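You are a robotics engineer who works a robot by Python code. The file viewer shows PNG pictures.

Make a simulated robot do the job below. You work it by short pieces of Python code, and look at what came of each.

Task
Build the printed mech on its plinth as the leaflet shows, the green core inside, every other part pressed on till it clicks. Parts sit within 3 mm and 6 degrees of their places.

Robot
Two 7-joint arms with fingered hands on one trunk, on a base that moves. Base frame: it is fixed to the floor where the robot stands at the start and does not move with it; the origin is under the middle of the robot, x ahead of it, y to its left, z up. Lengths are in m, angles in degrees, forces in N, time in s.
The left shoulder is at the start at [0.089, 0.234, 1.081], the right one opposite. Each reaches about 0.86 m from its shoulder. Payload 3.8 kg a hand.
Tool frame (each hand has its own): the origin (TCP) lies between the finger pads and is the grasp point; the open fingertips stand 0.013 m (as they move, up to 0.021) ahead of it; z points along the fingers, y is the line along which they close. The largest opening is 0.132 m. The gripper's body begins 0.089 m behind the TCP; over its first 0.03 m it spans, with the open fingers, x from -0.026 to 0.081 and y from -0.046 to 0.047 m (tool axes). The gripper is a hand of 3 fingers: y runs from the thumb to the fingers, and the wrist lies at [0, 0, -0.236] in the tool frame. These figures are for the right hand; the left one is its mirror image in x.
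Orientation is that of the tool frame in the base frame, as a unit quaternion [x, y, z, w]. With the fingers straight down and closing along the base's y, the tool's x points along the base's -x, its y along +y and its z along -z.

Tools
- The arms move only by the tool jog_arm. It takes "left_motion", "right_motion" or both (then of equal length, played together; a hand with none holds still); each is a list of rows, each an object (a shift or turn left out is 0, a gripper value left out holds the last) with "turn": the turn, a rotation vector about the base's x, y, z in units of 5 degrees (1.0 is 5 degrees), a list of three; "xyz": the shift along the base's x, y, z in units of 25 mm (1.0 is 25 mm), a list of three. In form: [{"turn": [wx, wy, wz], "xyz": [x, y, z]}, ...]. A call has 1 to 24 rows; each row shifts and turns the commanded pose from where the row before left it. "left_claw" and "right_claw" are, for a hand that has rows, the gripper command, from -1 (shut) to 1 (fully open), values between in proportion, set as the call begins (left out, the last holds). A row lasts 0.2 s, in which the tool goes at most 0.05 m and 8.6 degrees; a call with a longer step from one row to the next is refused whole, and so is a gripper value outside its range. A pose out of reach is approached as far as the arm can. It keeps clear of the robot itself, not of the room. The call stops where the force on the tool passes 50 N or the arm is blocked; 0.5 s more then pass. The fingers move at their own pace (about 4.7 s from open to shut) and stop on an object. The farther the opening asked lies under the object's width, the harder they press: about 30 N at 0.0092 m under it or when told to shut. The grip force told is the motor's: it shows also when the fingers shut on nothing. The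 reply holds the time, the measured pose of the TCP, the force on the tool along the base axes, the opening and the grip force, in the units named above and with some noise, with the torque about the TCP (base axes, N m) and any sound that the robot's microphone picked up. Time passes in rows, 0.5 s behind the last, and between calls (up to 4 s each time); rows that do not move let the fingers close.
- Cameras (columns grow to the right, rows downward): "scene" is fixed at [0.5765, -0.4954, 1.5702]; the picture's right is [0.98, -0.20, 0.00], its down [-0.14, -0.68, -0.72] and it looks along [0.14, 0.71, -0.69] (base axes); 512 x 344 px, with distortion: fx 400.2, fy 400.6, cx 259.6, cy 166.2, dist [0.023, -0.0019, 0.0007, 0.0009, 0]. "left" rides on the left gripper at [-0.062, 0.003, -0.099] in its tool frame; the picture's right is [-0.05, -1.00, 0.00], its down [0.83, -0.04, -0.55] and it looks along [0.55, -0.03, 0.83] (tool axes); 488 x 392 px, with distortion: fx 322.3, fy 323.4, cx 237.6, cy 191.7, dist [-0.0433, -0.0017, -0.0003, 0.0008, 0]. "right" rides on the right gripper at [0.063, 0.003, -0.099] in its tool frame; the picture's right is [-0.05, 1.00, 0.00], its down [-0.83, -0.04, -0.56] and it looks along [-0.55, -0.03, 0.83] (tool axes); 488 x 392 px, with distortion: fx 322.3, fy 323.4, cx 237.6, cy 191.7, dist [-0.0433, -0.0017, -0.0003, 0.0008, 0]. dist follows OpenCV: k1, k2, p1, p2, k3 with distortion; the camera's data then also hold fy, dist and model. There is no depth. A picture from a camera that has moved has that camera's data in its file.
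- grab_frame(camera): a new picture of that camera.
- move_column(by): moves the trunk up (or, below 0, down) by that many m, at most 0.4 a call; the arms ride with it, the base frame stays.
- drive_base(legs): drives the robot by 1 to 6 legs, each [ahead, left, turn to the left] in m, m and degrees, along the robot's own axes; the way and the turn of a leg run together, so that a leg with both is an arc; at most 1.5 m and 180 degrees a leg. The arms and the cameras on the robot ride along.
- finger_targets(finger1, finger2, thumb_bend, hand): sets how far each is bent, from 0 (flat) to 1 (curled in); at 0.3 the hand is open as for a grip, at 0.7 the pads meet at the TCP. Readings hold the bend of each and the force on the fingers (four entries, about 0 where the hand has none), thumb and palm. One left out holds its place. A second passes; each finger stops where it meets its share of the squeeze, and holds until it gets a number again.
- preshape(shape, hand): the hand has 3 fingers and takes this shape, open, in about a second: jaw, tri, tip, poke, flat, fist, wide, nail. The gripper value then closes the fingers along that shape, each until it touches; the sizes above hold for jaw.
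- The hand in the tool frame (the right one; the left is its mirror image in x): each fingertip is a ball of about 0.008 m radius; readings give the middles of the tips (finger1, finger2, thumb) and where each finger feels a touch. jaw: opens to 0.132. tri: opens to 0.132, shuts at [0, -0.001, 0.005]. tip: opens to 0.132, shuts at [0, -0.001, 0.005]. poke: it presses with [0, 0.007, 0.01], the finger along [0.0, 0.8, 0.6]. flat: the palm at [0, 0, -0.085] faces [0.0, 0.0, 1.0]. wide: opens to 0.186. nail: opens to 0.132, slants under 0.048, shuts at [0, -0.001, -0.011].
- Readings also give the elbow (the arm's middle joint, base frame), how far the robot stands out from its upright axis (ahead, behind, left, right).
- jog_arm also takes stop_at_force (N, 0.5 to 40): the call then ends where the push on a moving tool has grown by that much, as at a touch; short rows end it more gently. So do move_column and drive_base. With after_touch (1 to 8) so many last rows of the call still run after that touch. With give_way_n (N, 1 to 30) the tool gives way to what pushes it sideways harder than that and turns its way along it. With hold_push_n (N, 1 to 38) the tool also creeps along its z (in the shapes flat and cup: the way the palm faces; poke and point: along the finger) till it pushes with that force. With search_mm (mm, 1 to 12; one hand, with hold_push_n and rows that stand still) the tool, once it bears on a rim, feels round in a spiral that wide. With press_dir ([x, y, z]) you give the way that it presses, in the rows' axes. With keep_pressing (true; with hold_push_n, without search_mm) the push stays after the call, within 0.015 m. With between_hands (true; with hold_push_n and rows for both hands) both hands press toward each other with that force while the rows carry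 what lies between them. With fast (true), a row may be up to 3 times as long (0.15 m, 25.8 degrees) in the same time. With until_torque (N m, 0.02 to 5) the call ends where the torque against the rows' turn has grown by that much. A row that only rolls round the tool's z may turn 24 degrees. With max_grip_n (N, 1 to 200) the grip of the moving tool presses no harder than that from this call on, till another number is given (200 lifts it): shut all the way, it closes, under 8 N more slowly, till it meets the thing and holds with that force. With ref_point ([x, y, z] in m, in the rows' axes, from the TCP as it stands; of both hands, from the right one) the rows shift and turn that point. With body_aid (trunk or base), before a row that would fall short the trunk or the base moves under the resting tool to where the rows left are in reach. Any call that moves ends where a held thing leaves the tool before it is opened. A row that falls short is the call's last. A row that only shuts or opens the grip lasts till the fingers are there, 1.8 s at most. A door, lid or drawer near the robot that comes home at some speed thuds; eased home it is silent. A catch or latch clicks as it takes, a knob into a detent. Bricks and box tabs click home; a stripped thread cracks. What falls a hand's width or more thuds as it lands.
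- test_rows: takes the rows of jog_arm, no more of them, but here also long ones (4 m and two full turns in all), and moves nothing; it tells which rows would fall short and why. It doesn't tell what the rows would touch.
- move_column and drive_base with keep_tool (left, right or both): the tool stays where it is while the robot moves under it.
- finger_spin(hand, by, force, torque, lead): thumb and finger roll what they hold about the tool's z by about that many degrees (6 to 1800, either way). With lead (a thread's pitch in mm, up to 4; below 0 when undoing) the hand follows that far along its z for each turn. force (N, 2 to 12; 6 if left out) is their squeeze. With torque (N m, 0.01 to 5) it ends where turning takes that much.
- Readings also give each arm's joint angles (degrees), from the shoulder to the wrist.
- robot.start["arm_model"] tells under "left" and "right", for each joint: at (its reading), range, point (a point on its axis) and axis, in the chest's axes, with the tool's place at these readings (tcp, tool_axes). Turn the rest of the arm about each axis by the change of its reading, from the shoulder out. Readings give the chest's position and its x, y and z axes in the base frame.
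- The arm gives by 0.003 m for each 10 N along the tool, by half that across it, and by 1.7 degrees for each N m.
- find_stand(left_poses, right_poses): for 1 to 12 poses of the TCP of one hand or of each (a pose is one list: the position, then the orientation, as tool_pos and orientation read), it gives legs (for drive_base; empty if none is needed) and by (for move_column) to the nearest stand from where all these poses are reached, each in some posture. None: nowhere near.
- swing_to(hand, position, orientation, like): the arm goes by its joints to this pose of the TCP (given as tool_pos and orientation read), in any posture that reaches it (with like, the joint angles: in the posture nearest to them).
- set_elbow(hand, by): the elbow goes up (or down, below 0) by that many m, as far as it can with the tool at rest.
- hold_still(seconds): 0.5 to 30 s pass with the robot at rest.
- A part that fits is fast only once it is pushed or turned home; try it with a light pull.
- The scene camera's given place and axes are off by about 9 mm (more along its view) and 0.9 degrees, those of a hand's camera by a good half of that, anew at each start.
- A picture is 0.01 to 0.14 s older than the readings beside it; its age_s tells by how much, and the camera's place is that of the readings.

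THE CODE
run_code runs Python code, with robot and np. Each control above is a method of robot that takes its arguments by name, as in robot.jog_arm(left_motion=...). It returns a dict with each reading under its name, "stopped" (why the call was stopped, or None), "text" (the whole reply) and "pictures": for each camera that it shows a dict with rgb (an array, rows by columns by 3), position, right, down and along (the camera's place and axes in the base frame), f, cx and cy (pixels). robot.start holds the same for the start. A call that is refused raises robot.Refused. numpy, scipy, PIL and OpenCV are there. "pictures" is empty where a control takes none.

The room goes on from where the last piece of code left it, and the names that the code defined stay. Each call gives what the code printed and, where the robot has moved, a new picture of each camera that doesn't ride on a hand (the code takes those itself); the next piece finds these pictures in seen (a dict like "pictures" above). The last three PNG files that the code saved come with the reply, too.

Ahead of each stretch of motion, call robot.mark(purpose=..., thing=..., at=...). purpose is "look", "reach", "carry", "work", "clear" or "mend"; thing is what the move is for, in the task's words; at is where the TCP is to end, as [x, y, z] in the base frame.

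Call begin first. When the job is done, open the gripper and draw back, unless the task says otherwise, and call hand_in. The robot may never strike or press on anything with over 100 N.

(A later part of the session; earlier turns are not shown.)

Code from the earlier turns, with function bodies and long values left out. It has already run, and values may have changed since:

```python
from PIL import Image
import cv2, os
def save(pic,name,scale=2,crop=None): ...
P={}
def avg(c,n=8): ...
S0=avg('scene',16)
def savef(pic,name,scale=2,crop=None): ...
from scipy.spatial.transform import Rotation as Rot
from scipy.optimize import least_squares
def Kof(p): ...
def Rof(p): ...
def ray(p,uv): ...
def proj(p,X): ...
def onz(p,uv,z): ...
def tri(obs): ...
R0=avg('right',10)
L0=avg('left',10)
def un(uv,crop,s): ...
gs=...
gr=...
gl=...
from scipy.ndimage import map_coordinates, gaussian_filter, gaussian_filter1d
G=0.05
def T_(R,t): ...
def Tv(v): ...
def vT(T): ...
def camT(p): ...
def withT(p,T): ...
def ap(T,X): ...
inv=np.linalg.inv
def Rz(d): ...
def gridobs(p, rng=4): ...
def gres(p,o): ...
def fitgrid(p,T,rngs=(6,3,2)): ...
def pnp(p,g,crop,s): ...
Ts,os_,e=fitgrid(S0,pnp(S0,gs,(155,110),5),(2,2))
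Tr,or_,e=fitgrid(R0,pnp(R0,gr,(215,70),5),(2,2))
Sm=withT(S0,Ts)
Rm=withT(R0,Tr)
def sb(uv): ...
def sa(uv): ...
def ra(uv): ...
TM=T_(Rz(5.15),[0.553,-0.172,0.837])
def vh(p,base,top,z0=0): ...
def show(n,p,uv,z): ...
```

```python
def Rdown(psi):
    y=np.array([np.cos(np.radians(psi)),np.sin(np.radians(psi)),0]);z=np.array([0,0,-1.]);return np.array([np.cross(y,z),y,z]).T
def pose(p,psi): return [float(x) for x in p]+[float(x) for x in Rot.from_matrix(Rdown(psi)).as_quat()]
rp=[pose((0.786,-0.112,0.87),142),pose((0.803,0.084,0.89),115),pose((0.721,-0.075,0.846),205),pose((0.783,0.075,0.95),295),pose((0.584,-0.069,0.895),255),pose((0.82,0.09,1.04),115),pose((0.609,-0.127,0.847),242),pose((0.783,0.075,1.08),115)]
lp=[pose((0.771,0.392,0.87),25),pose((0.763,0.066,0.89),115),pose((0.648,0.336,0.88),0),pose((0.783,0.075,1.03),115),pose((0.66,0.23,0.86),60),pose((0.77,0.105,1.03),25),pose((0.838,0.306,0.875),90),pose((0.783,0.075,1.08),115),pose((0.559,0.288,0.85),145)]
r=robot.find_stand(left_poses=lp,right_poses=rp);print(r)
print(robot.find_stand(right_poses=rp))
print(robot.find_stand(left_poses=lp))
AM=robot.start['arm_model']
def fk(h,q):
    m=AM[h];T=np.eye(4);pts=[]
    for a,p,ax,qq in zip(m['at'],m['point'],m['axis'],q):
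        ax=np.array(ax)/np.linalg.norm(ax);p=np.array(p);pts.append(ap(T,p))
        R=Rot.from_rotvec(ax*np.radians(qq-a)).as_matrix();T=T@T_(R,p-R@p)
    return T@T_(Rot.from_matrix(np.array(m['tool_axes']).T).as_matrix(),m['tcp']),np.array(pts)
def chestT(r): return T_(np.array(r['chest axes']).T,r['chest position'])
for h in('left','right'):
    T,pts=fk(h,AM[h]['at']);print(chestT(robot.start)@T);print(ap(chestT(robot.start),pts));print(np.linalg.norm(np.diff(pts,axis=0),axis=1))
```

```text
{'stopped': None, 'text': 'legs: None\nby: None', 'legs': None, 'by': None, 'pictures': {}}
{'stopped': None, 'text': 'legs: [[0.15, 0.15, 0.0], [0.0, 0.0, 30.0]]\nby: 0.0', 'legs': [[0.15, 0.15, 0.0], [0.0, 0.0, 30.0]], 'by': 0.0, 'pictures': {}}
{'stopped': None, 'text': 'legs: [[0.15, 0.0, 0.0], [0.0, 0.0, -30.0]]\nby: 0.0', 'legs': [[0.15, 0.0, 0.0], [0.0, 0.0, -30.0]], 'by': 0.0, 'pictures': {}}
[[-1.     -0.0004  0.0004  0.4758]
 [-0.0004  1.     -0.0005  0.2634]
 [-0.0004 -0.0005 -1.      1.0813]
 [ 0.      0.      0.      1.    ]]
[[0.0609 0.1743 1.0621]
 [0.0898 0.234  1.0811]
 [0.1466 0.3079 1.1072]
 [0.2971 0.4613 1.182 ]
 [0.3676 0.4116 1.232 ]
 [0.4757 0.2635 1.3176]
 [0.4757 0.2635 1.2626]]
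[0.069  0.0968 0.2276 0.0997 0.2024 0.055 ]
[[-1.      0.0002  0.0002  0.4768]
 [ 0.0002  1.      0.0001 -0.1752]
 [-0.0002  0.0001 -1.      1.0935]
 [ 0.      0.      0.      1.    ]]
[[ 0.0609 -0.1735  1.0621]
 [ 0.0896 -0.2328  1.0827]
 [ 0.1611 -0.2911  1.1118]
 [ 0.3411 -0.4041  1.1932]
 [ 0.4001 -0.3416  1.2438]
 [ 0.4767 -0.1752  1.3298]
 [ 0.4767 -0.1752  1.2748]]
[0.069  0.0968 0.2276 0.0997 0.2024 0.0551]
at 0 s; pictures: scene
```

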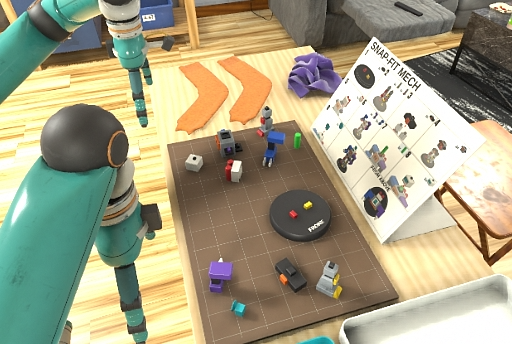

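```python
def ik(h,Tc,Tt,q0,wq=1e-4,qref=None):
    rg=np.array(AM[h]['range']);Tl=inv(Tc)@Tt
    qref=q0 if qref is None else qref
    def f(q):
        T,_=fk(h,q);return np.r_[(T[:3,3]-Tl[:3,3])*5,Rot.from_matrix(T[:3,:3]@Tl[:3,:3].T).as_rotvec(),wq*(q-qref)]
    r=least_squares(f,np.clip(q0,rg[:,0]+.1,rg[:,1]-.1),bounds=(rg[:,0],rg[:,1]),x_scale=50,max_nfev=40)
    return r.x,np.linalg.norm(r.fun[:6])
def ikfree(h,Tc,p):
    rg=np.array(AM[h]['range'])[:6];mid=rg.mean(1);hw=(rg[:,1]-rg[:,0])/2
    def f(q):
        T=Tc@fk(h,np.r_[q,0])[0];return np.r_[(T[:3,3]-p)*5,T[:3,2]-[0,0,-1],0.01*((q-mid)/hw)**3]
    r=least_squares(f,np.clip(AM[h]['at'][:6],rg[:,0]+1,rg[:,1]-1),bounds=(rg[:,0],rg[:,1]),x_scale=50,max_nfev=60)
    T,pts=fk(h,np.r_[r.x,0]);T=Tc@T
    return np.round(r.x),round(np.linalg.norm(r.fun[:6]),4),round(np.degrees(np.arctan2(T[1,1],T[0,1]))%360),ap(Tc,pts[3])
for dx,dy,hd in [(0.23,0.11,0)]:
    Tc=T_(Rz(hd),[dx,dy,0])@chestT(robot.start);print(dx,dy,hd)
    for h,ps in(('right',rp),('left',lp)):
        for p in ps: print(h,p[:3],*ikfree(h,Tc,np.array(p[:3])))
```

```text
0.23 0.11 0
right [0.786, -0.112, 0.87] [118.  69. -88.  94. -79.  82.] 0.0 229 [ 0.5716 -0.3175  1.1421]
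right [0.803, 0.084, 0.89] [127.  40. -90.  75. -74.  83.] 0.0 241 [ 0.6332 -0.1607  1.1536]
right [0.721, -0.075, 0.846] [116.  70. -86. 110. -83.  79.] 0.0 244 [ 0.5668 -0.326   1.1341]
right [0.783, 0.075, 0.95] [133.  44. -89.  80. -69.  87.] 0.0001 242 [ 0.6205 -0.1761  1.1898]
right [0.584, -0.069, 0.895] [118.  81. -77. 139. -77.  83.] 0.0002 264 [ 0.5254 -0.361   1.1585]
right [0.82, 0.09, 1.04] [142.  35. -92.  55. -62.  97.] 0.0001 230 [ 0.6101 -0.1173  1.2269]
right [0.609, -0.127, 0.847] [105.  89. -77. 136. -85.  80.] 0.0001 251 [ 0.4874 -0.3959  1.1319]
right [0.783, 0.075, 1.08] [146.  42. -90.  65. -60.  99.] 0.0001 235 [ 0.5949 -0.1488  1.2531]
left [0.771, 0.392, 0.87] [115.  78. -86.  97. -79.  82.] 0.0 136 [0.5378 0.576  1.1404]
left [0.763, 0.066, 0.89] [129.  32. -89.  76. -73.  83.] 0.0 110 [0.6348 0.3345 1.156 ]
left [0.648, 0.336, 0.88] [115.  85. -80. 127. -80.  83.] 0.0001 112 [0.5083 0.5983 1.1491]
left [0.783, 0.075, 1.03] [142.  31. -89.  60. -62.  95.] 0.0001 121 [0.609  0.3149 1.2265]
left [0.66, 0.23, 0.86] [120.  65. -86. 121. -82.  79.] 0.0001 99 [0.5865 0.5154 1.1468]
left [0.77, 0.105, 1.03] [142.  38. -88.  70. -63.  94.] 0.0001 118 [0.6079 0.3538 1.231 ]
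left [0.838, 0.306, 0.875] [120.  59. -90.  78. -76.  83.] 0.0 137 [0.6032 0.4887 1.1409]
left [0.783, 0.075, 1.08] [147.  29. -90.  52. -59. 100.] 0.0001 125 [0.5955 0.2977 1.248 ]
left [0.559, 0.288, 0.85] [ 91.  74. -54. 144. -87.  94.] 0.0012 89 [0.5373 0.5852 1.0634]
at 0 s; pictures: none, as the robot has not moved
```

```python
def toolT(r,h): return T_(Rot.from_quat(r[h+'_orientation']).as_matrix(),r[h+'_tool_pos'])
robot.mark(purpose='reach',thing='mech parts on the mat',at=[0.696,-0.066,1.093])
r=robot.drive_base(legs=[[0.22,0.11,0]]);print(r['text']);last=r
R1=avg('right',8);L1=avg('left',8)
savef(R1,'a.png',2.5);savef(L1,'b.png',2.5)
g=robot.grab_frame(camera='right');print(g.keys())
for i in range(4):
    g=robot.grab_frame(camera='right')['pictures']['right'];print(g['position'],g['along'],g['right'])
```

```text
clock: 6.3
left_tool_pos: [0.6862, 0.3649, 1.0807]
left_orientation: [0.002, 1.0, 0.0, -0.001]
left_wrist_force: [0.6, 0.2, -0.6]
left_torque: [0.01, -0.02, 0.03]
left_opening: 0.1321
left_finger_force: 0.1
left_shape: jaw
left_bend: [0.3, 0.3, 0.3]
left_finger forces: [0.0, 0.1, 0.0, 0.1, 0.0, 0.0]
left_fingertips: [[-0.0114, 0.0743, 0.0046], [0.0128, 0.0735, 0.0047], [0.0005, -0.0749, 0.0038]]
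left_joint angles: [123.0, 78.8, -58.1, 97.5, -68.7, 115.0, -36.1]
left_elbow: [0.5079, 0.5647, 1.1828]
right_tool_pos: [0.687, -0.0724, 1.0935]
right_orientation: [0.001, 1.0, 0.0, 0.0]
right_wrist_force: [-0.6, -0.2, -0.1]
right_torque: [-0.01, 0.01, 0.03]
right_opening: 0.1319
right_finger_force: 0.1
right_shape: jaw
right_bend: [0.3, 0.3, 0.3]
right_finger forces: [0.1, 0.0, 0.1, 0.1, 0.1, 0.1]
right_fingertips: [[0.0118, 0.0739, 0.0044], [-0.012, 0.0742, 0.0058], [0.0001, -0.0748, 0.004]]
right_joint angles: [127.5, 66.1, -58.3, 95.0, -68.0, 115.2, 155.3]
right_elbow: [0.5512, -0.2993, 1.1916]
trunk travel left (down, up): [-0.372, 0.11]
robot x, y, heading: [0.2116, 0.108, -0.0]
stands out: [0.562, 0.28, 0.532, 0.478]
chest position: [0.2529, 0.1039, 1.0721]
chest axes: [[0.8903, -0.0027, -0.4554], [0.0031, 1.0, 0.0], [0.4553, -0.0014, 0.8903]]
stops so far: 1
stopped in leg 1: the robot was blocked (the scanner: something stands in the base's way); the commanded pose is now the measured one
dict_keys(['stopped', 'text', 'taken', 'pictures'])
[ 0.6236 -0.0694  1.1928] [ 0.5549 -0.0325 -0.8312] [ 0.0555  0.9985 -0.002 ]
[ 0.6236 -0.0694  1.1928] [ 0.5549 -0.0325 -0.8312] [ 0.0555  0.9985 -0.002 ]
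[ 0.6236 -0.0694  1.1928] [ 0.5549 -0.0325 -0.8312] [ 0.0555  0.9985 -0.002 ]
[ 0.6236 -0.0694  1.1928] [ 0.5549 -0.0325 -0.8312] [ 0.0555  0.9985 -0.002 ]
at 6 s; pictures: scene, a.png, b.png
```

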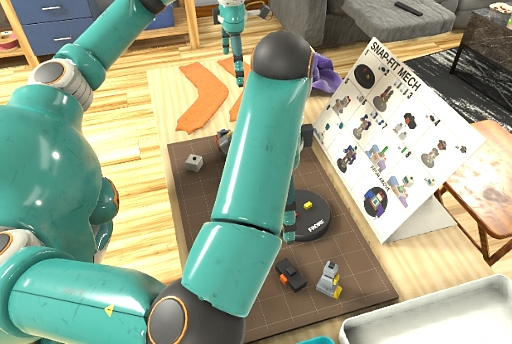

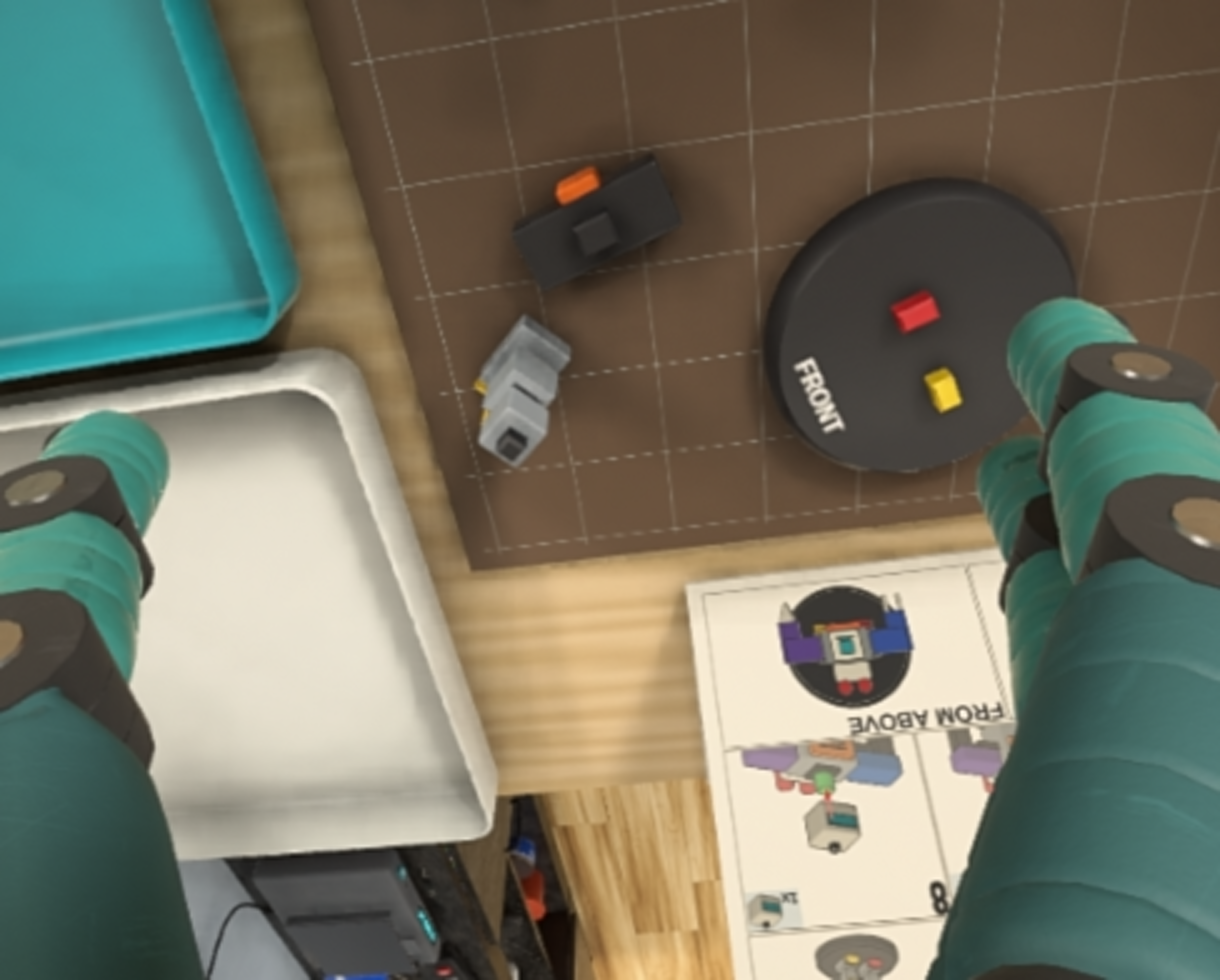

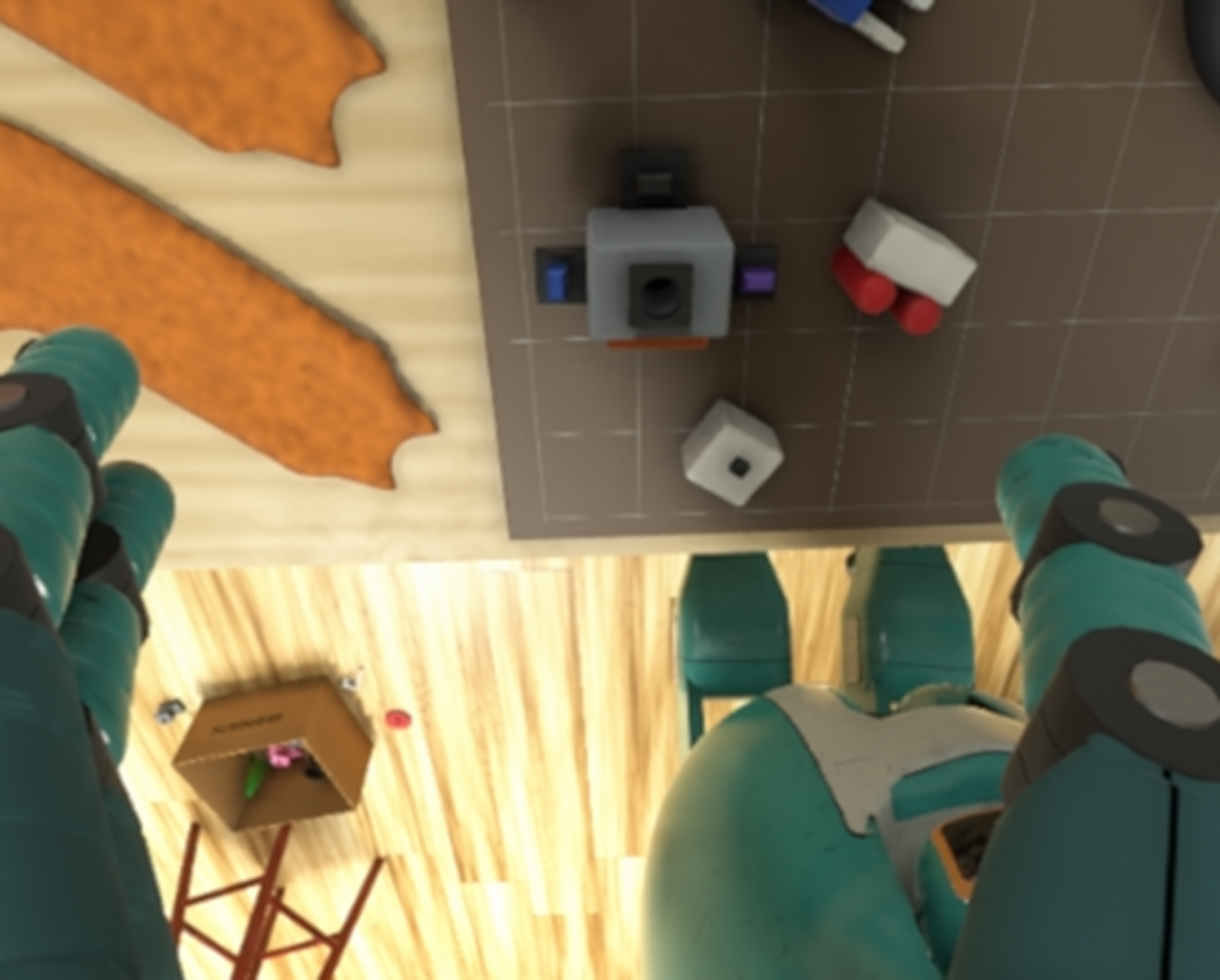

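```python
HE={}
for h,p in(('left',P['left']),('right',P['right'])):
    HE[h]=inv(toolT(robot.start,h))@camT(p);print(h,HE[h])
for h,p in(('left',L1),('right',R1)): print(inv(toolT(last,h))@camT(p))
Tr1,or1,e=fitgrid(R1,inv(TM)@camT(R1),(9,4,2));print(len(or1),e)
Tl1,ol1,e=fitgrid(L1,inv(TM)@T_(np.eye(3),[0.008,0,0])@camT(L1),(10,4,2));print(len(ol1),e)
for p,T in((R1,Tr1),(L1,Tl1)):
    M=camT(p)@inv(T);print(M[:3,3],Rot.from_matrix(M[:3,:3]).as_euler('xyz',degrees=True))
R1m=withT(R1,Tr1);L1m=withT(L1,Tl1)
q=dict(R1);q['rgb']=R1['rgb'][215:392,265:415][::-1,::-1];savef(q,'a.png',8)
savef(R1,'b.png',8,(165,50,295,200))
savef(R1,'c.png',9,(300,62,440,198))
```

```text
left [[-0.053   0.8298  0.5555 -0.0604]
 [-0.9986 -0.0427 -0.0314  0.005 ]
 [-0.0023 -0.5564  0.8309 -0.0993]
 [ 0.      0.      0.      1.    ]]
right [[-0.0524 -0.8301 -0.5552  0.0635]
 [ 0.9986 -0.0443 -0.0282  0.0034]
 [-0.0012 -0.5559  0.8313 -0.0985]
 [ 0.      0.      0.      1.    ]]
[[-0.0515  0.8323  0.5519 -0.0605]
 [-0.9987 -0.0433 -0.0279  0.0044]
 [ 0.0006 -0.5527  0.8334 -0.0993]
 [ 0.      0.      0.      1.    ]]
[[-0.0535 -0.8301 -0.555   0.0634]
 [ 0.9986 -0.0434 -0.0314  0.0029]
 [ 0.002  -0.5559  0.8312 -0.0993]
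 [ 0.      0.      0.      1.    ]]
78 0.09031930677747373
75 0.12505284077982962
[ 0.5564 -0.1718  0.834 ] [-0.0427 -0.3803  5.1671]
[ 0.5426 -0.1641  0.8352] [0.3907 0.3215 4.9766]
at 6 s; pictures: a.png, b.png, c.png
```

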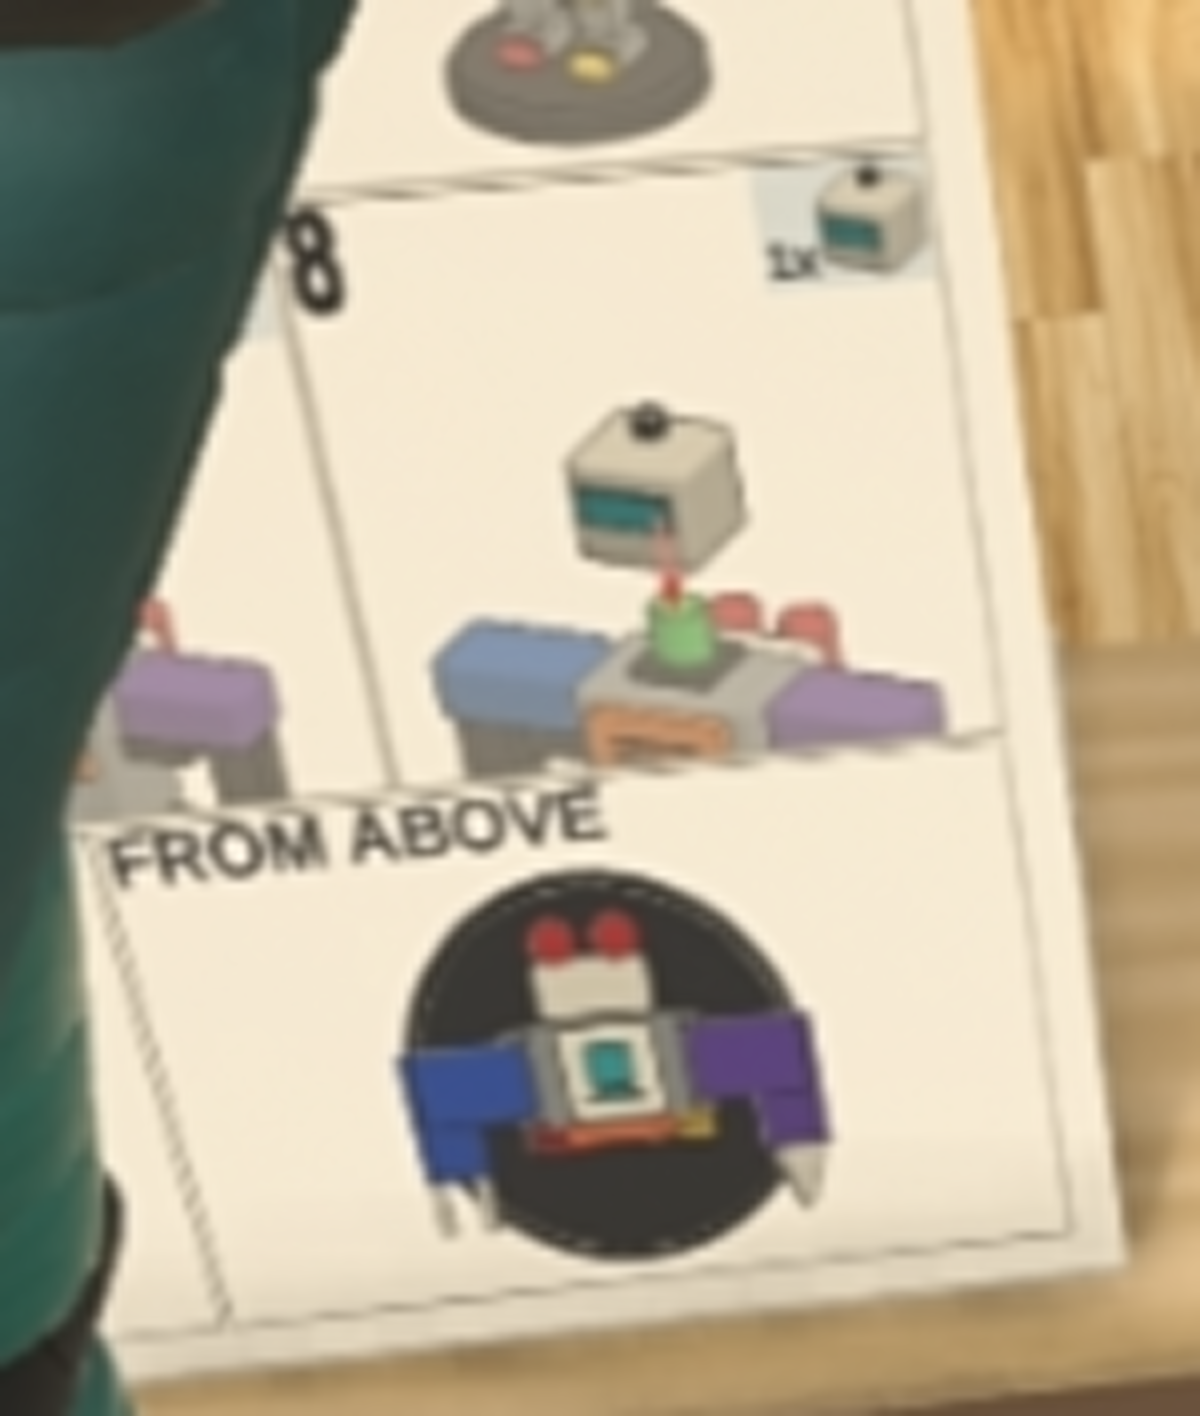

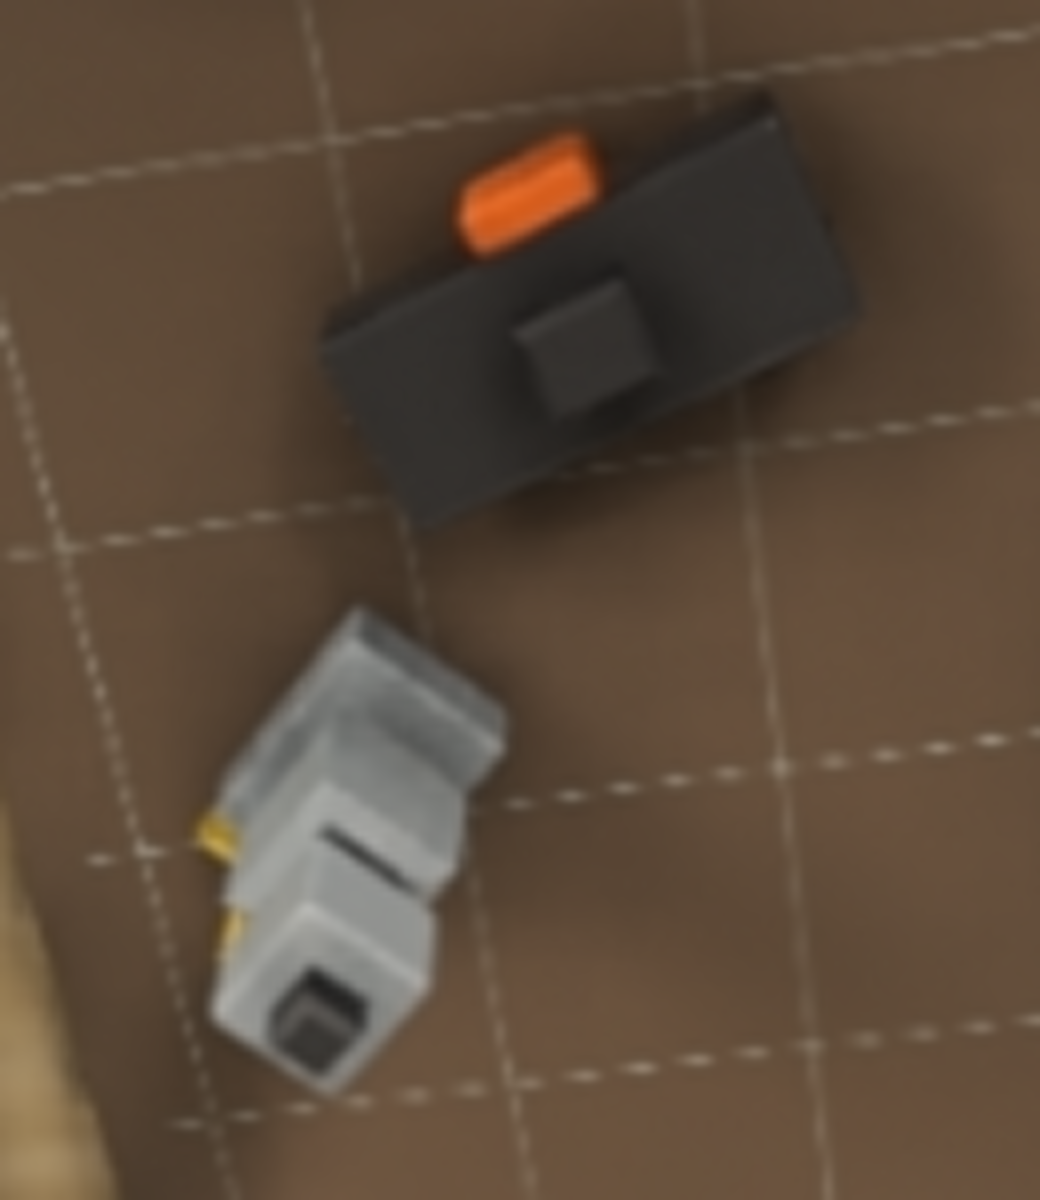

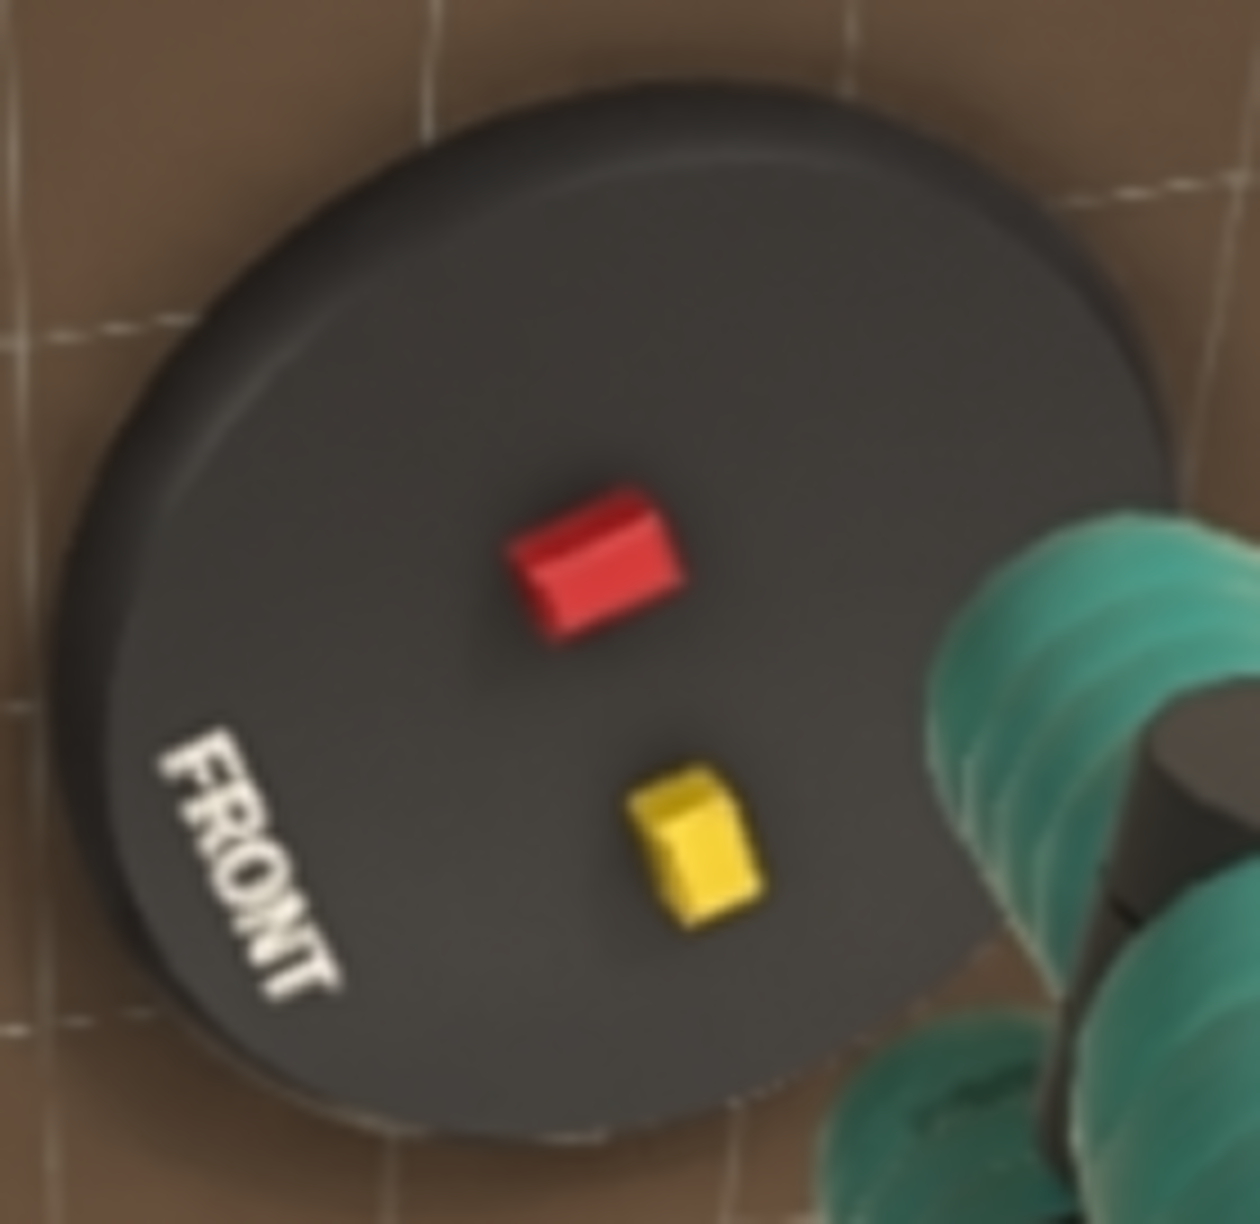

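```python
def meanT(Ts):
    return T_(Rot.from_matrix([T[:3,:3] for T in Ts]).mean().as_matrix(),np.mean([T[:3,3] for T in Ts],0))
HE0={h:meanT([HE[h],inv(toolT(last,h))@camT(p)]) for h,p in(('left',L1),('right',R1))}
HE0['left'][:3,3]=[-0.0616,0.0034,-0.099];HE0['right'][:3,3]=[0.063,0.003,-0.099]
def draw(p,name,scale,crop=None,lines=(),pts=(),gamma=1.0):
    crop=crop or (0,0,p['rgb'].shape[1],p['rgb'].shape[0])
    a=np.clip(np.asarray(p['rgb'],float),0,255).astype(np.float32)[crop[1]:crop[3],crop[0]:crop[2]]
    a=255*(a/255)**gamma
    a=np.clip(cv2.resize(a,None,fx=scale,fy=scale,interpolation=cv2.INTER_CUBIC),0,255).astype(np.uint8).copy()
    f=lambda X:(((proj(p,X)-crop[:2])+0.5)*scale-0.5)
    for L in lines: cv2.polylines(a,[np.round(f(L)*16).astype(np.int32)],False,(255,0,255),1,cv2.LINE_AA,4)
    for X in pts:
        u=f(X)[0];cv2.drawMarker(a,(int(round(u[0])),int(round(u[1]))),(0,255,0),cv2.MARKER_CROSS,12,1)
    if name: Image.fromarray(a).save(name)
    return a
def ballrim(p,c,rad,n=60):
    d=np.array(c)-p['position'];D=np.linalg.norm(d);d/=D;a=np.cross(d,p['down']);a/=np.linalg.norm(a);b=np.cross(d,a)
    t=np.linspace(0,2*np.pi,n)[:,None];return c-d*rad*rad/D+rad*np.sqrt(1-rad*rad/D/D)*(np.cos(t)*a+np.sin(t)*b)
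for h,p,n in(('left',L1,'a.png'),('right',R1,'b.png')):
    q=withT(p,HE0[h]);draw(q,n,3,(0,90,488,280),lines=[ballrim(q,np.array(c),0.008) for c in last[h+'_fingertips']])
def rb(uv): return un(uv,(165,50),8)
def rc(uv): return un(uv,(300,62),9)
print(tri([(Sm,sb((688,232))),(R1m,rc((608,576)))]),tri([(Sm,sb((792,168))),(R1m,rc((713,859)))]))
print(tri([(Sm,sb((848,320))),(R1m,rc((250,868))),(Rm,ra((826,1040)))]))
print(tri([(Sm,sb((958,588))),(R1m,rb((318,1035))),(Rm,ra((411,1193)))]))
print(tri([(Sm,sb((934,566))),(R1m,rb((430,975))),(Rm,ra((459,1165)))]))
for a,b in [((623,768),(778,115)),((650,835),(862,315)),((432,913),(424,535)),((394,848),(322,350))]: print(tri([(Rm,ra(a)),(R1m,rb(b))]))
savef(L1,'c.png',7,(205,50,400,210))
```

```text
(array([0.2294, 0.2155, 0.0274]), [array([ 0., -0.]), array([-0., -0.])]) (array([0.2723, 0.233 , 0.0245]), [array([-0. ,  0.1]), array([0.1, 0.1])])
(array([0.2684, 0.1742, 0.0188]), [array([-0.1, -0.1]), array([-0.2,  0.3]), array([-0. , -0.2])])
(array([0.2374, 0.0385, 0.0837]), [array([0. , 0.6]), array([ 0.3, -0.4]), array([0.5, 0.7])])
(array([0.237 , 0.0522, 0.0751]), [array([-0.3,  0.2]), array([0.2, 0.7]), array([-0. , -0.1])])
(array([0.152 , 0.1087, 0.0171]), [array([ 0.1, -0.1]), array([-0.2,  0.1])])
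(array([0.179 , 0.1172, 0.0155]), [array([-0.,  0.]), array([ 0., -0.])])
(array([0.2002, 0.055 , 0.0158]), [array([-0.2,  0.1]), array([ 0.3, -0.2])])
(array([0.1732, 0.0456, 0.0158]), [array([ 0.1, -0. ]), array([-0.1,  0. ])])
at 6 s; pictures: a.png, b.png, c.png
```

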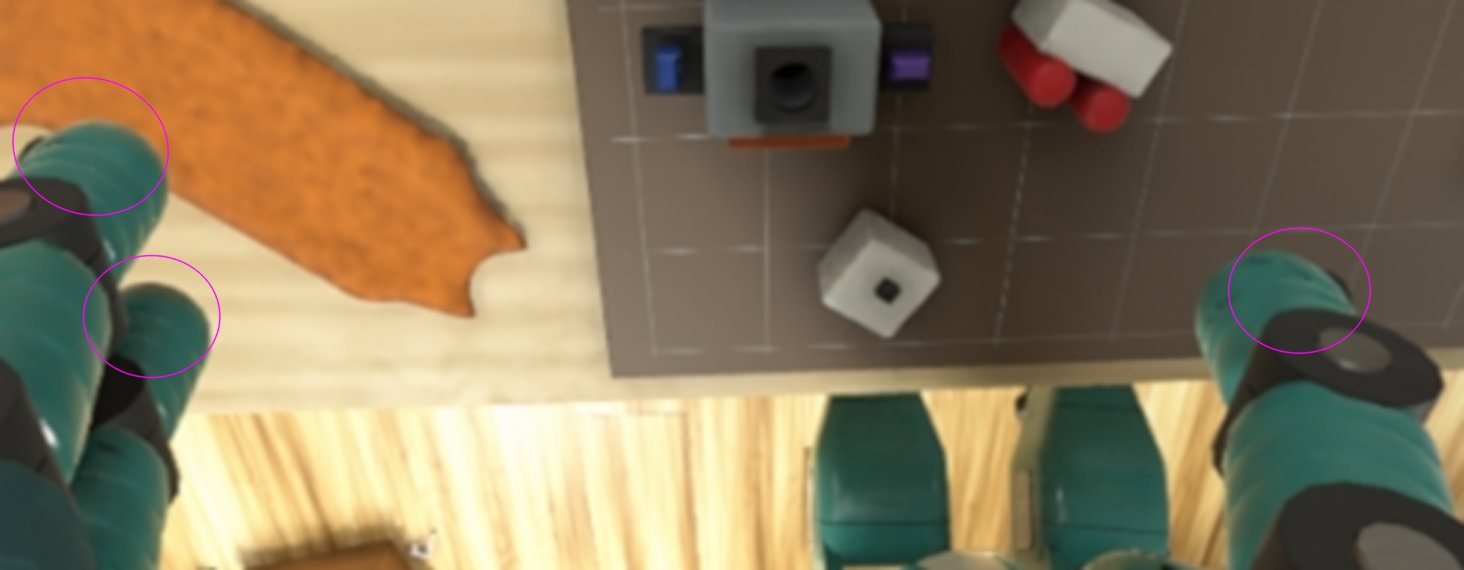

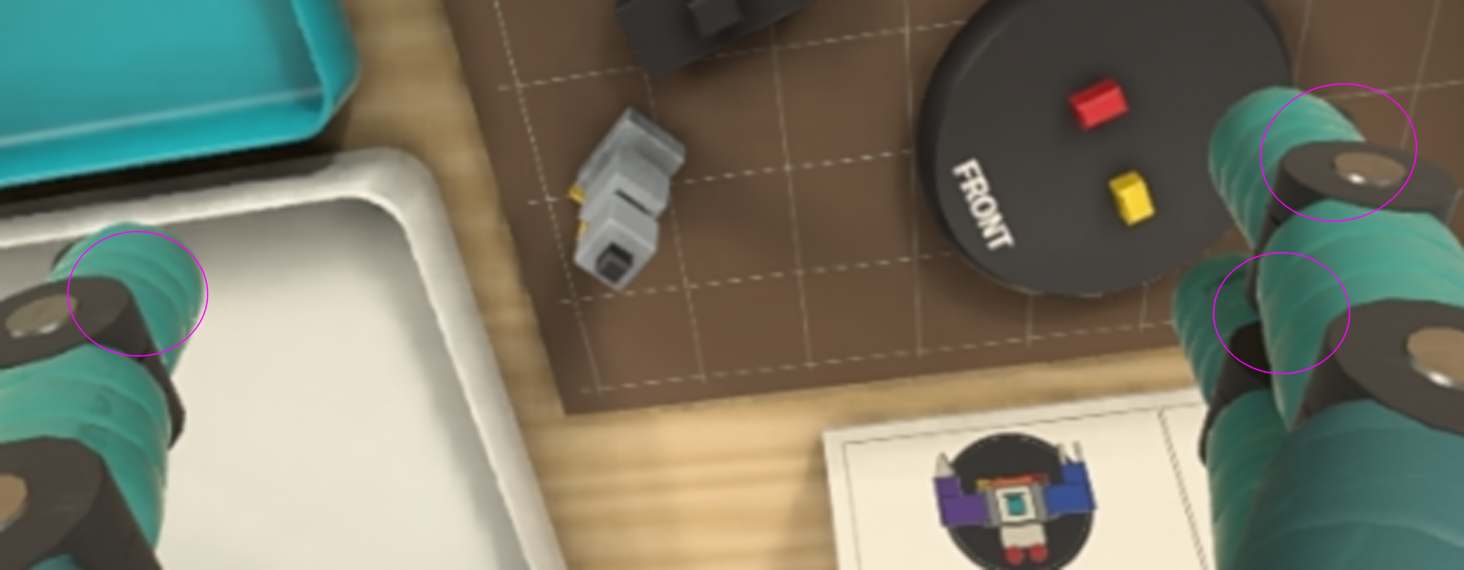

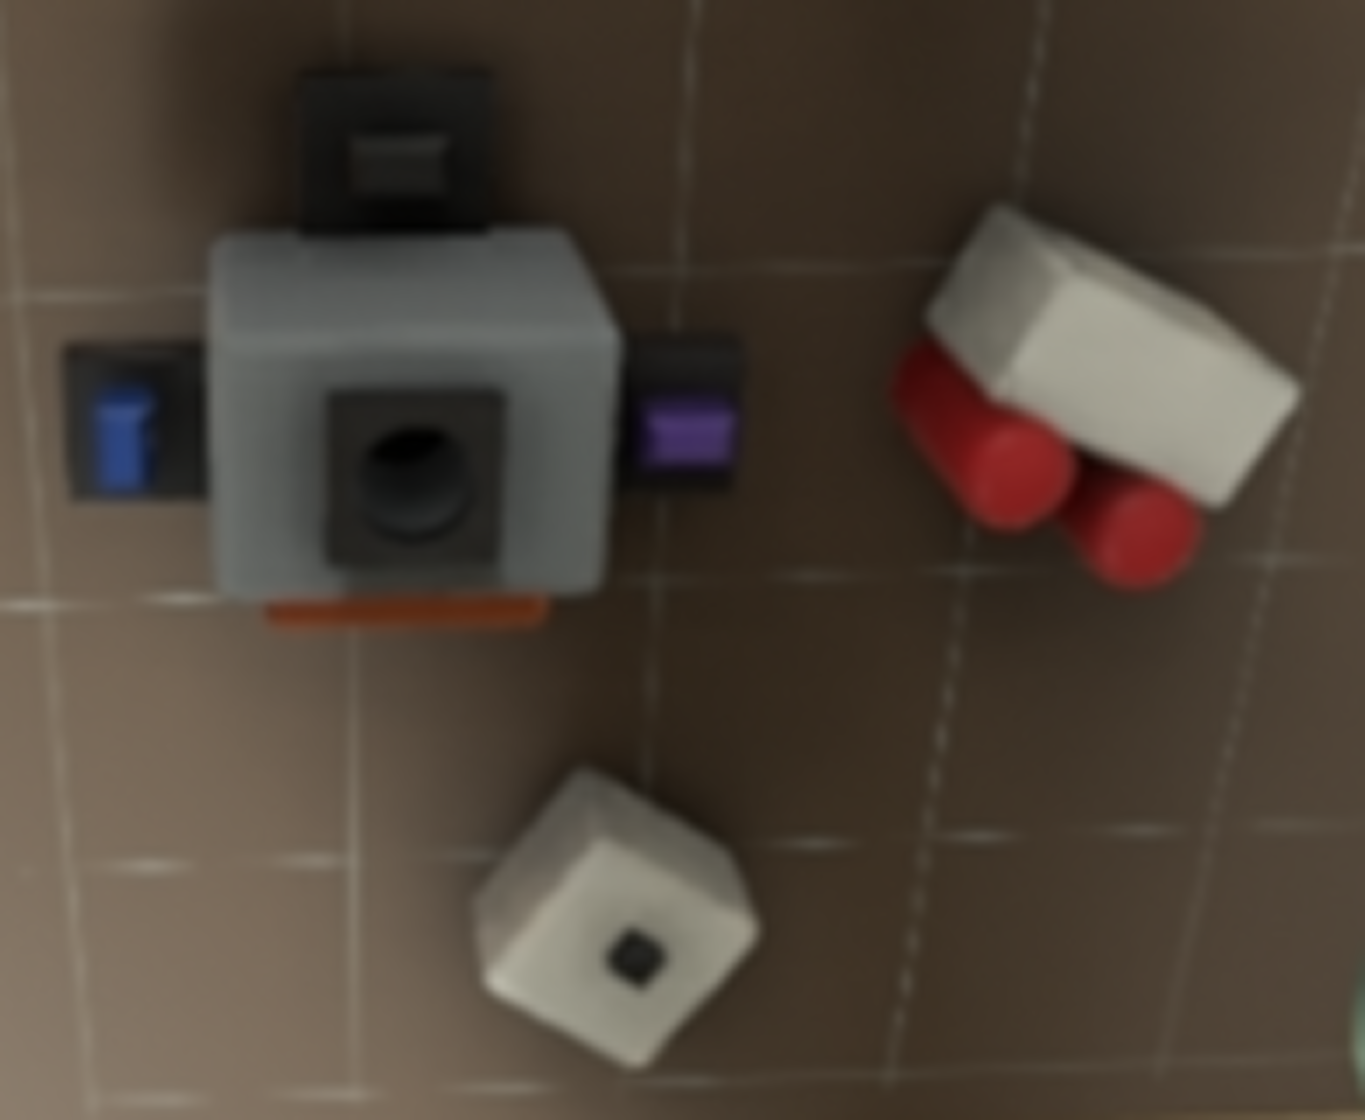

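```python
def snap_edge(p,uv,n,rng=2.5):
    s=np.arange(-rng-1,rng+1.01,0.2);t=np.array([-n[1],n[0]])
    Q=uv+s[:,None,None]*n+np.array([-.7,0,.7])[None,:,None]*t
    A=np.stack([map_coordinates(np.asarray(p['rgb'],float)[...,c],[Q[...,1],Q[...,0]],order=1,mode='nearest').mean(1) for c in range(3)],1)
    g=np.linalg.norm(gaussian_filter1d(A,3,axis=0,order=1),axis=1);m=np.argmax(g[5:-5])+5
    return uv+s[m]*n
TIP=[]
def addtip(h,p,c,pts,ctr,crop,s):
    U=[]
    for q in pts:
        n=np.array(q,float)-ctr;n/=np.linalg.norm(n);U.append(snap_edge(p,un(q,crop,s),n))
    TIP.append((h,p,np.array(c),np.array(U)))
cr=(0,90)
addtip('left',L1,[-0.012,0.074,0.005],[(75,126),(100,122),(125,127),(150,142),(165,165),(166,190)],(100,185),cr,3)
addtip('left',L1,[0.012,0.074,0.005],[(135,286),(155,283),(178,288),(198,302),(208,322),(208,342)],(150,338),cr,3)
addtip('left',L1,[0,-0.075,0.004],[(1290,255),(1265,251),(1240,256),(1215,275),(1199,300),(1196,322)],(1262,313),cr,3)
addtip('right',R1,[0.012,0.074,0.005],[(1305,91),(1280,87),(1255,93),(1230,110),(1213,138),(1210,165)],(1280,155),cr,3)
addtip('right',R1,[-0.012,0.074,0.005],[(1228,255),(1205,262),(1185,280),(1174,303),(1173,322)],(1236,315),cr,3)
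addtip('right',R1,[0,-0.075,0.004],[(105,228),(130,223),(155,228),(180,244),(197,268),(200,292)],(132,288),cr,3)
VIEWS=[]
def addview(h,p,r,T,o):
    f=lambda v:gres(withT(p,T@Tv(v)),o)
    J=np.stack([(f(np.eye(6)[i]*1e-5)-f(np.zeros(6)))/1e-5 for i in range(6)],1)/0.25 if len(o) else np.zeros((1,6))
    w,V=np.linalg.eigh(J.T@J);W=(V*np.sqrt(np.clip(w,0,None))).T
    Tt=meanT([toolT(r,h),camT(p)@inv(HE0[h])])
    v=dict(h=h,T=T,W=W,Tt=Tt,p=p,o=o);VIEWS.append(v);return v
addview('right',R0,robot.start,Tr,or_);addview('right',R1,last,Tr1,or1);addview('left',L1,last,Tl1,ol1)
HE={h:HE0[h].copy() for h in HE0}
cal=np.zeros(18)
SIG=np.r_[[np.radians(0.12)]*3,[0.0005]*3]
def unpack(x): return {'left':HE0['left']@Tv(x[:6]),'right':HE0['right']@Tv(x[6:12])},T_(Rz(5.15+np.degrees(x[15])),np.array([0.553,-0.172,0.837])+x[12:15]),1+x[16],0.008+x[17]
def calres(x,tipsig=0.0015,parts=False):
    he,tm,sc,rad=unpack(x);a=[];b=[]
    for v in VIEWS:
        Tp=inv(tm)@v['Tt']@he[v['h']];Tp[:3,3]/=sc
        d=vT(inv(v['T'])@Tp)
        if 'L' not in v:
            H_=he[v['h']];A=np.stack([vT(inv(H_)@Tv(np.eye(6)[i]*1e-6)@H_)/1e-6 for i in range(6)],1)
            B=v['W']@A*SIG;v['L']=inv(np.linalg.cholesky(np.eye(6)+B@B.T))@v['W']
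        a.append(v['L']@d)
    for h,p,c,U in TIP:
        q=withT(p,he[h]);d=ray(q,U);b.append((np.linalg.norm(np.cross(d,c-q['position']),axis=1)-rad)/tipsig)
    if parts: return a,b
    pr=x/np.r_[[0.006]*3,[0.004]*3,[0.006]*3,[0.004]*3,[1]*4,0.002,0.001]
    return np.concatenate(a+b+[pr])
def calib(verbose=True):
    global cal,HE,TM
    r=least_squares(calres,cal,x_scale=0.003,loss='soft_l1',f_scale=2.5);cal=r.x;HE,TM,sc,rad=unpack(cal)
    if verbose:
        sd=np.sqrt(np.diag(inv(r.jac.T@r.jac)))
        print('TM',TM[:3,3],5.15+np.degrees(cal[15]),'sd',sd[12:15],'sc',round(sc,4),'rad',round(rad,4))
        for h,i in(('left',0),('right',6)): print(h,HE[h][:3,3],np.degrees(cal[i:i+3]),'sd',sd[i+3:i+6])
        a,b=calres(cal,parts=True);print('views',[round(float(np.linalg.norm(k)),1) for k in a],'tips',[round(float(np.abs(k).max()*1.5),1) for k in b])
calib()
```

```text
TM [ 0.5524 -0.1685  0.8385] 5.148208095973527 sd [0.0008 0.0007 0.0015] sc 0.9998 rad 0.0083
left [-0.0671  0.002  -0.1001] [0.3536 0.3211 0.091 ] sd [0.0007 0.0009 0.0013]
right [ 0.0644  0.0065 -0.1034] [ 0.3043 -0.1144 -0.0701] sd [0.0006 0.0009 0.0013]
views [1.1, 1.4, 0.7] tips [1.2, 0.5, 1.2, 1.1, 0.5, 0.8]
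at 6 s; pictures: none, as the robot has not moved
```

```python
def quad(n,p,uvs,z):
    X=onz(p,uvs,z);e=np.roll(X,-1,0)-X
    print(n,'c',X.mean(0),'len',np.linalg.norm(e,axis=1)*1000,'ang',np.round(np.degrees(np.arctan2(e[:,1],e[:,0])),1));return X
quad('thigh',R1m,rb([(308,905),(432,975),(330,1097),(210,1018)]),0.0755)
quad('foot',R1m,rb([(358,603),(510,708)]),0);quad('foottop',R1m,rb([(355,640),(506,742)]),0.012)
print(tri([(Rm,ra((383,921))),(R1m,rb((358,603)))]),tri([(Rm,ra((386,945))),(R1m,rb((355,640))),(Sm,sb((850,738)))]))
print('shin top',tri([(Rm,ra((397,1060))),(R1m,rb((328,785))),(Sm,sb((890,672)))]))
quad('shin',R1m,rb([(328,785),(455,865),(340,985),(225,900)]),0.046)
quad('foot side',Sm,sb([(850,762),(968,820)]),0)
quad('red',R1m,rc([(524,568),(655,510),(688,580),(555,645)]),0.026)
quad('yel',R1m,rc([(660,822),(738,788),(766,893),(690,930)]),0.026)
print(vh(R1m,rc((503,546)),rc((524,568)),0.018),vh(R1m,rc((627,796)),rc((660,822)),0.018))
def lc(uv): return un(uv,(205,50),7)
print(tri([(Sm,sa((195,503))),(L1m,lc((637,962)))]),tri([(Sm,sa((513,368))),(L1m,lc((620,335)))]),tri([(Sm,sa((575,527))),(L1m,lc((1075,272)))]),tri([(Sm,sa((473,425))),(L1m,lc((690,443)))]),tri([(Sm,sa((427,277))),(L1m,lc((122,450)))]))
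quad('torso',L1m,lc([(210,345),(620,335),(603,590),(216,596)]),0.051)
quad('head',L1m,lc([(600,840),(762,925),(638,1070),(484,988)]),0.024)
quad('pack',L1m,lc([(1075,272),(1302,392),(1218,508),(995,390)]),0.037)
```

```text
thigh c [0.2375 0.0377 0.0755] len [18.0847 22.902  18.9222 21.1389] ang [  48.2  -45.6 -137.3  132. ]
foot c [0.2246 0.051  0.    ] len [27.6425 27.6425] ang [  44.7 -135.3]
foottop c [0.225 0.051 0.012] len [26.6062 26.6062] ang [  45.1 -134.9]
(array([0.2133, 0.0419, 0.0037]), [array([-0.1,  0. ]), array([ 0.1, -0.1])]) (array([0.2152, 0.042 , 0.0126]), [array([0.2, 0.4]), array([ 0.2, -0.2]), array([-0. ,  0.3])])
shin top (array([0.2215, 0.0396, 0.0494]), [array([ 0.1, -0.3]), array([-0.1,  1.1]), array([-0.4,  0.1])])
shin c [0.2367 0.0376 0.046 ] len [20.4545 25.0374 20.1744 22.9254] ang [  46.   -49.9 -139.9  130.6]
foot side c [0.2288 0.0291 0.    ] len [35.7174 35.7174] ang [-46. 134.]
red c [0.2301 0.2157 0.026 ] len [16.2549 10.7271 16.9718 11.5634] ang [ 109.    26.1  -67.9 -157.9]
yel c [0.2712 0.2324 0.026 ] len [10.1821 16.6854 10.3222 17.3615] ang [ 110.1   17.8  -66.2 -162.5]
(array([0.2279, 0.2056, 0.018 ]), array([0.2278, 0.2058, 0.0257])) (array([0.2649, 0.2235, 0.018 ]), array([0.2642, 0.2245, 0.0272]))
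(array([0.0473, 0.4555, 0.0322]), [array([0., 0.]), array([-0.,  0.])]) (array([0.1565, 0.4672, 0.0521]), [array([0.1, 0. ]), array([-0.2,  0.4])]) (array([0.1593, 0.4035, 0.0381]), [array([-0.1, -0. ]), array([ 0.2, -0.4])]) (array([0.1389, 0.4549, 0.0426]), [array([-0.1, -0. ]), array([ 0.2, -0.4])]) (array([0.1413, 0.533 , 0.0429]), [array([-0.2, -0.1]), array([ 0.2, -0.5])])
torso c [0.1393 0.494  0.051 ] len [53.4962 35.6369 53.7302 35.1355] ang [-90.9 179.2  88.6  -1.2]
head c [0.043  0.4566 0.024 ] len [32.7537 34.2785 32.5695 33.2172] ang [-121.9  146.5   56.2  -33.2]
pack c [0.1416 0.3901 0.037 ] len [39.0499 18.8598 39.4041 18.2349] ang [-117.   152.8   62.1  -28.3]
at 6 s; pictures: none, as the robot has not moved
```

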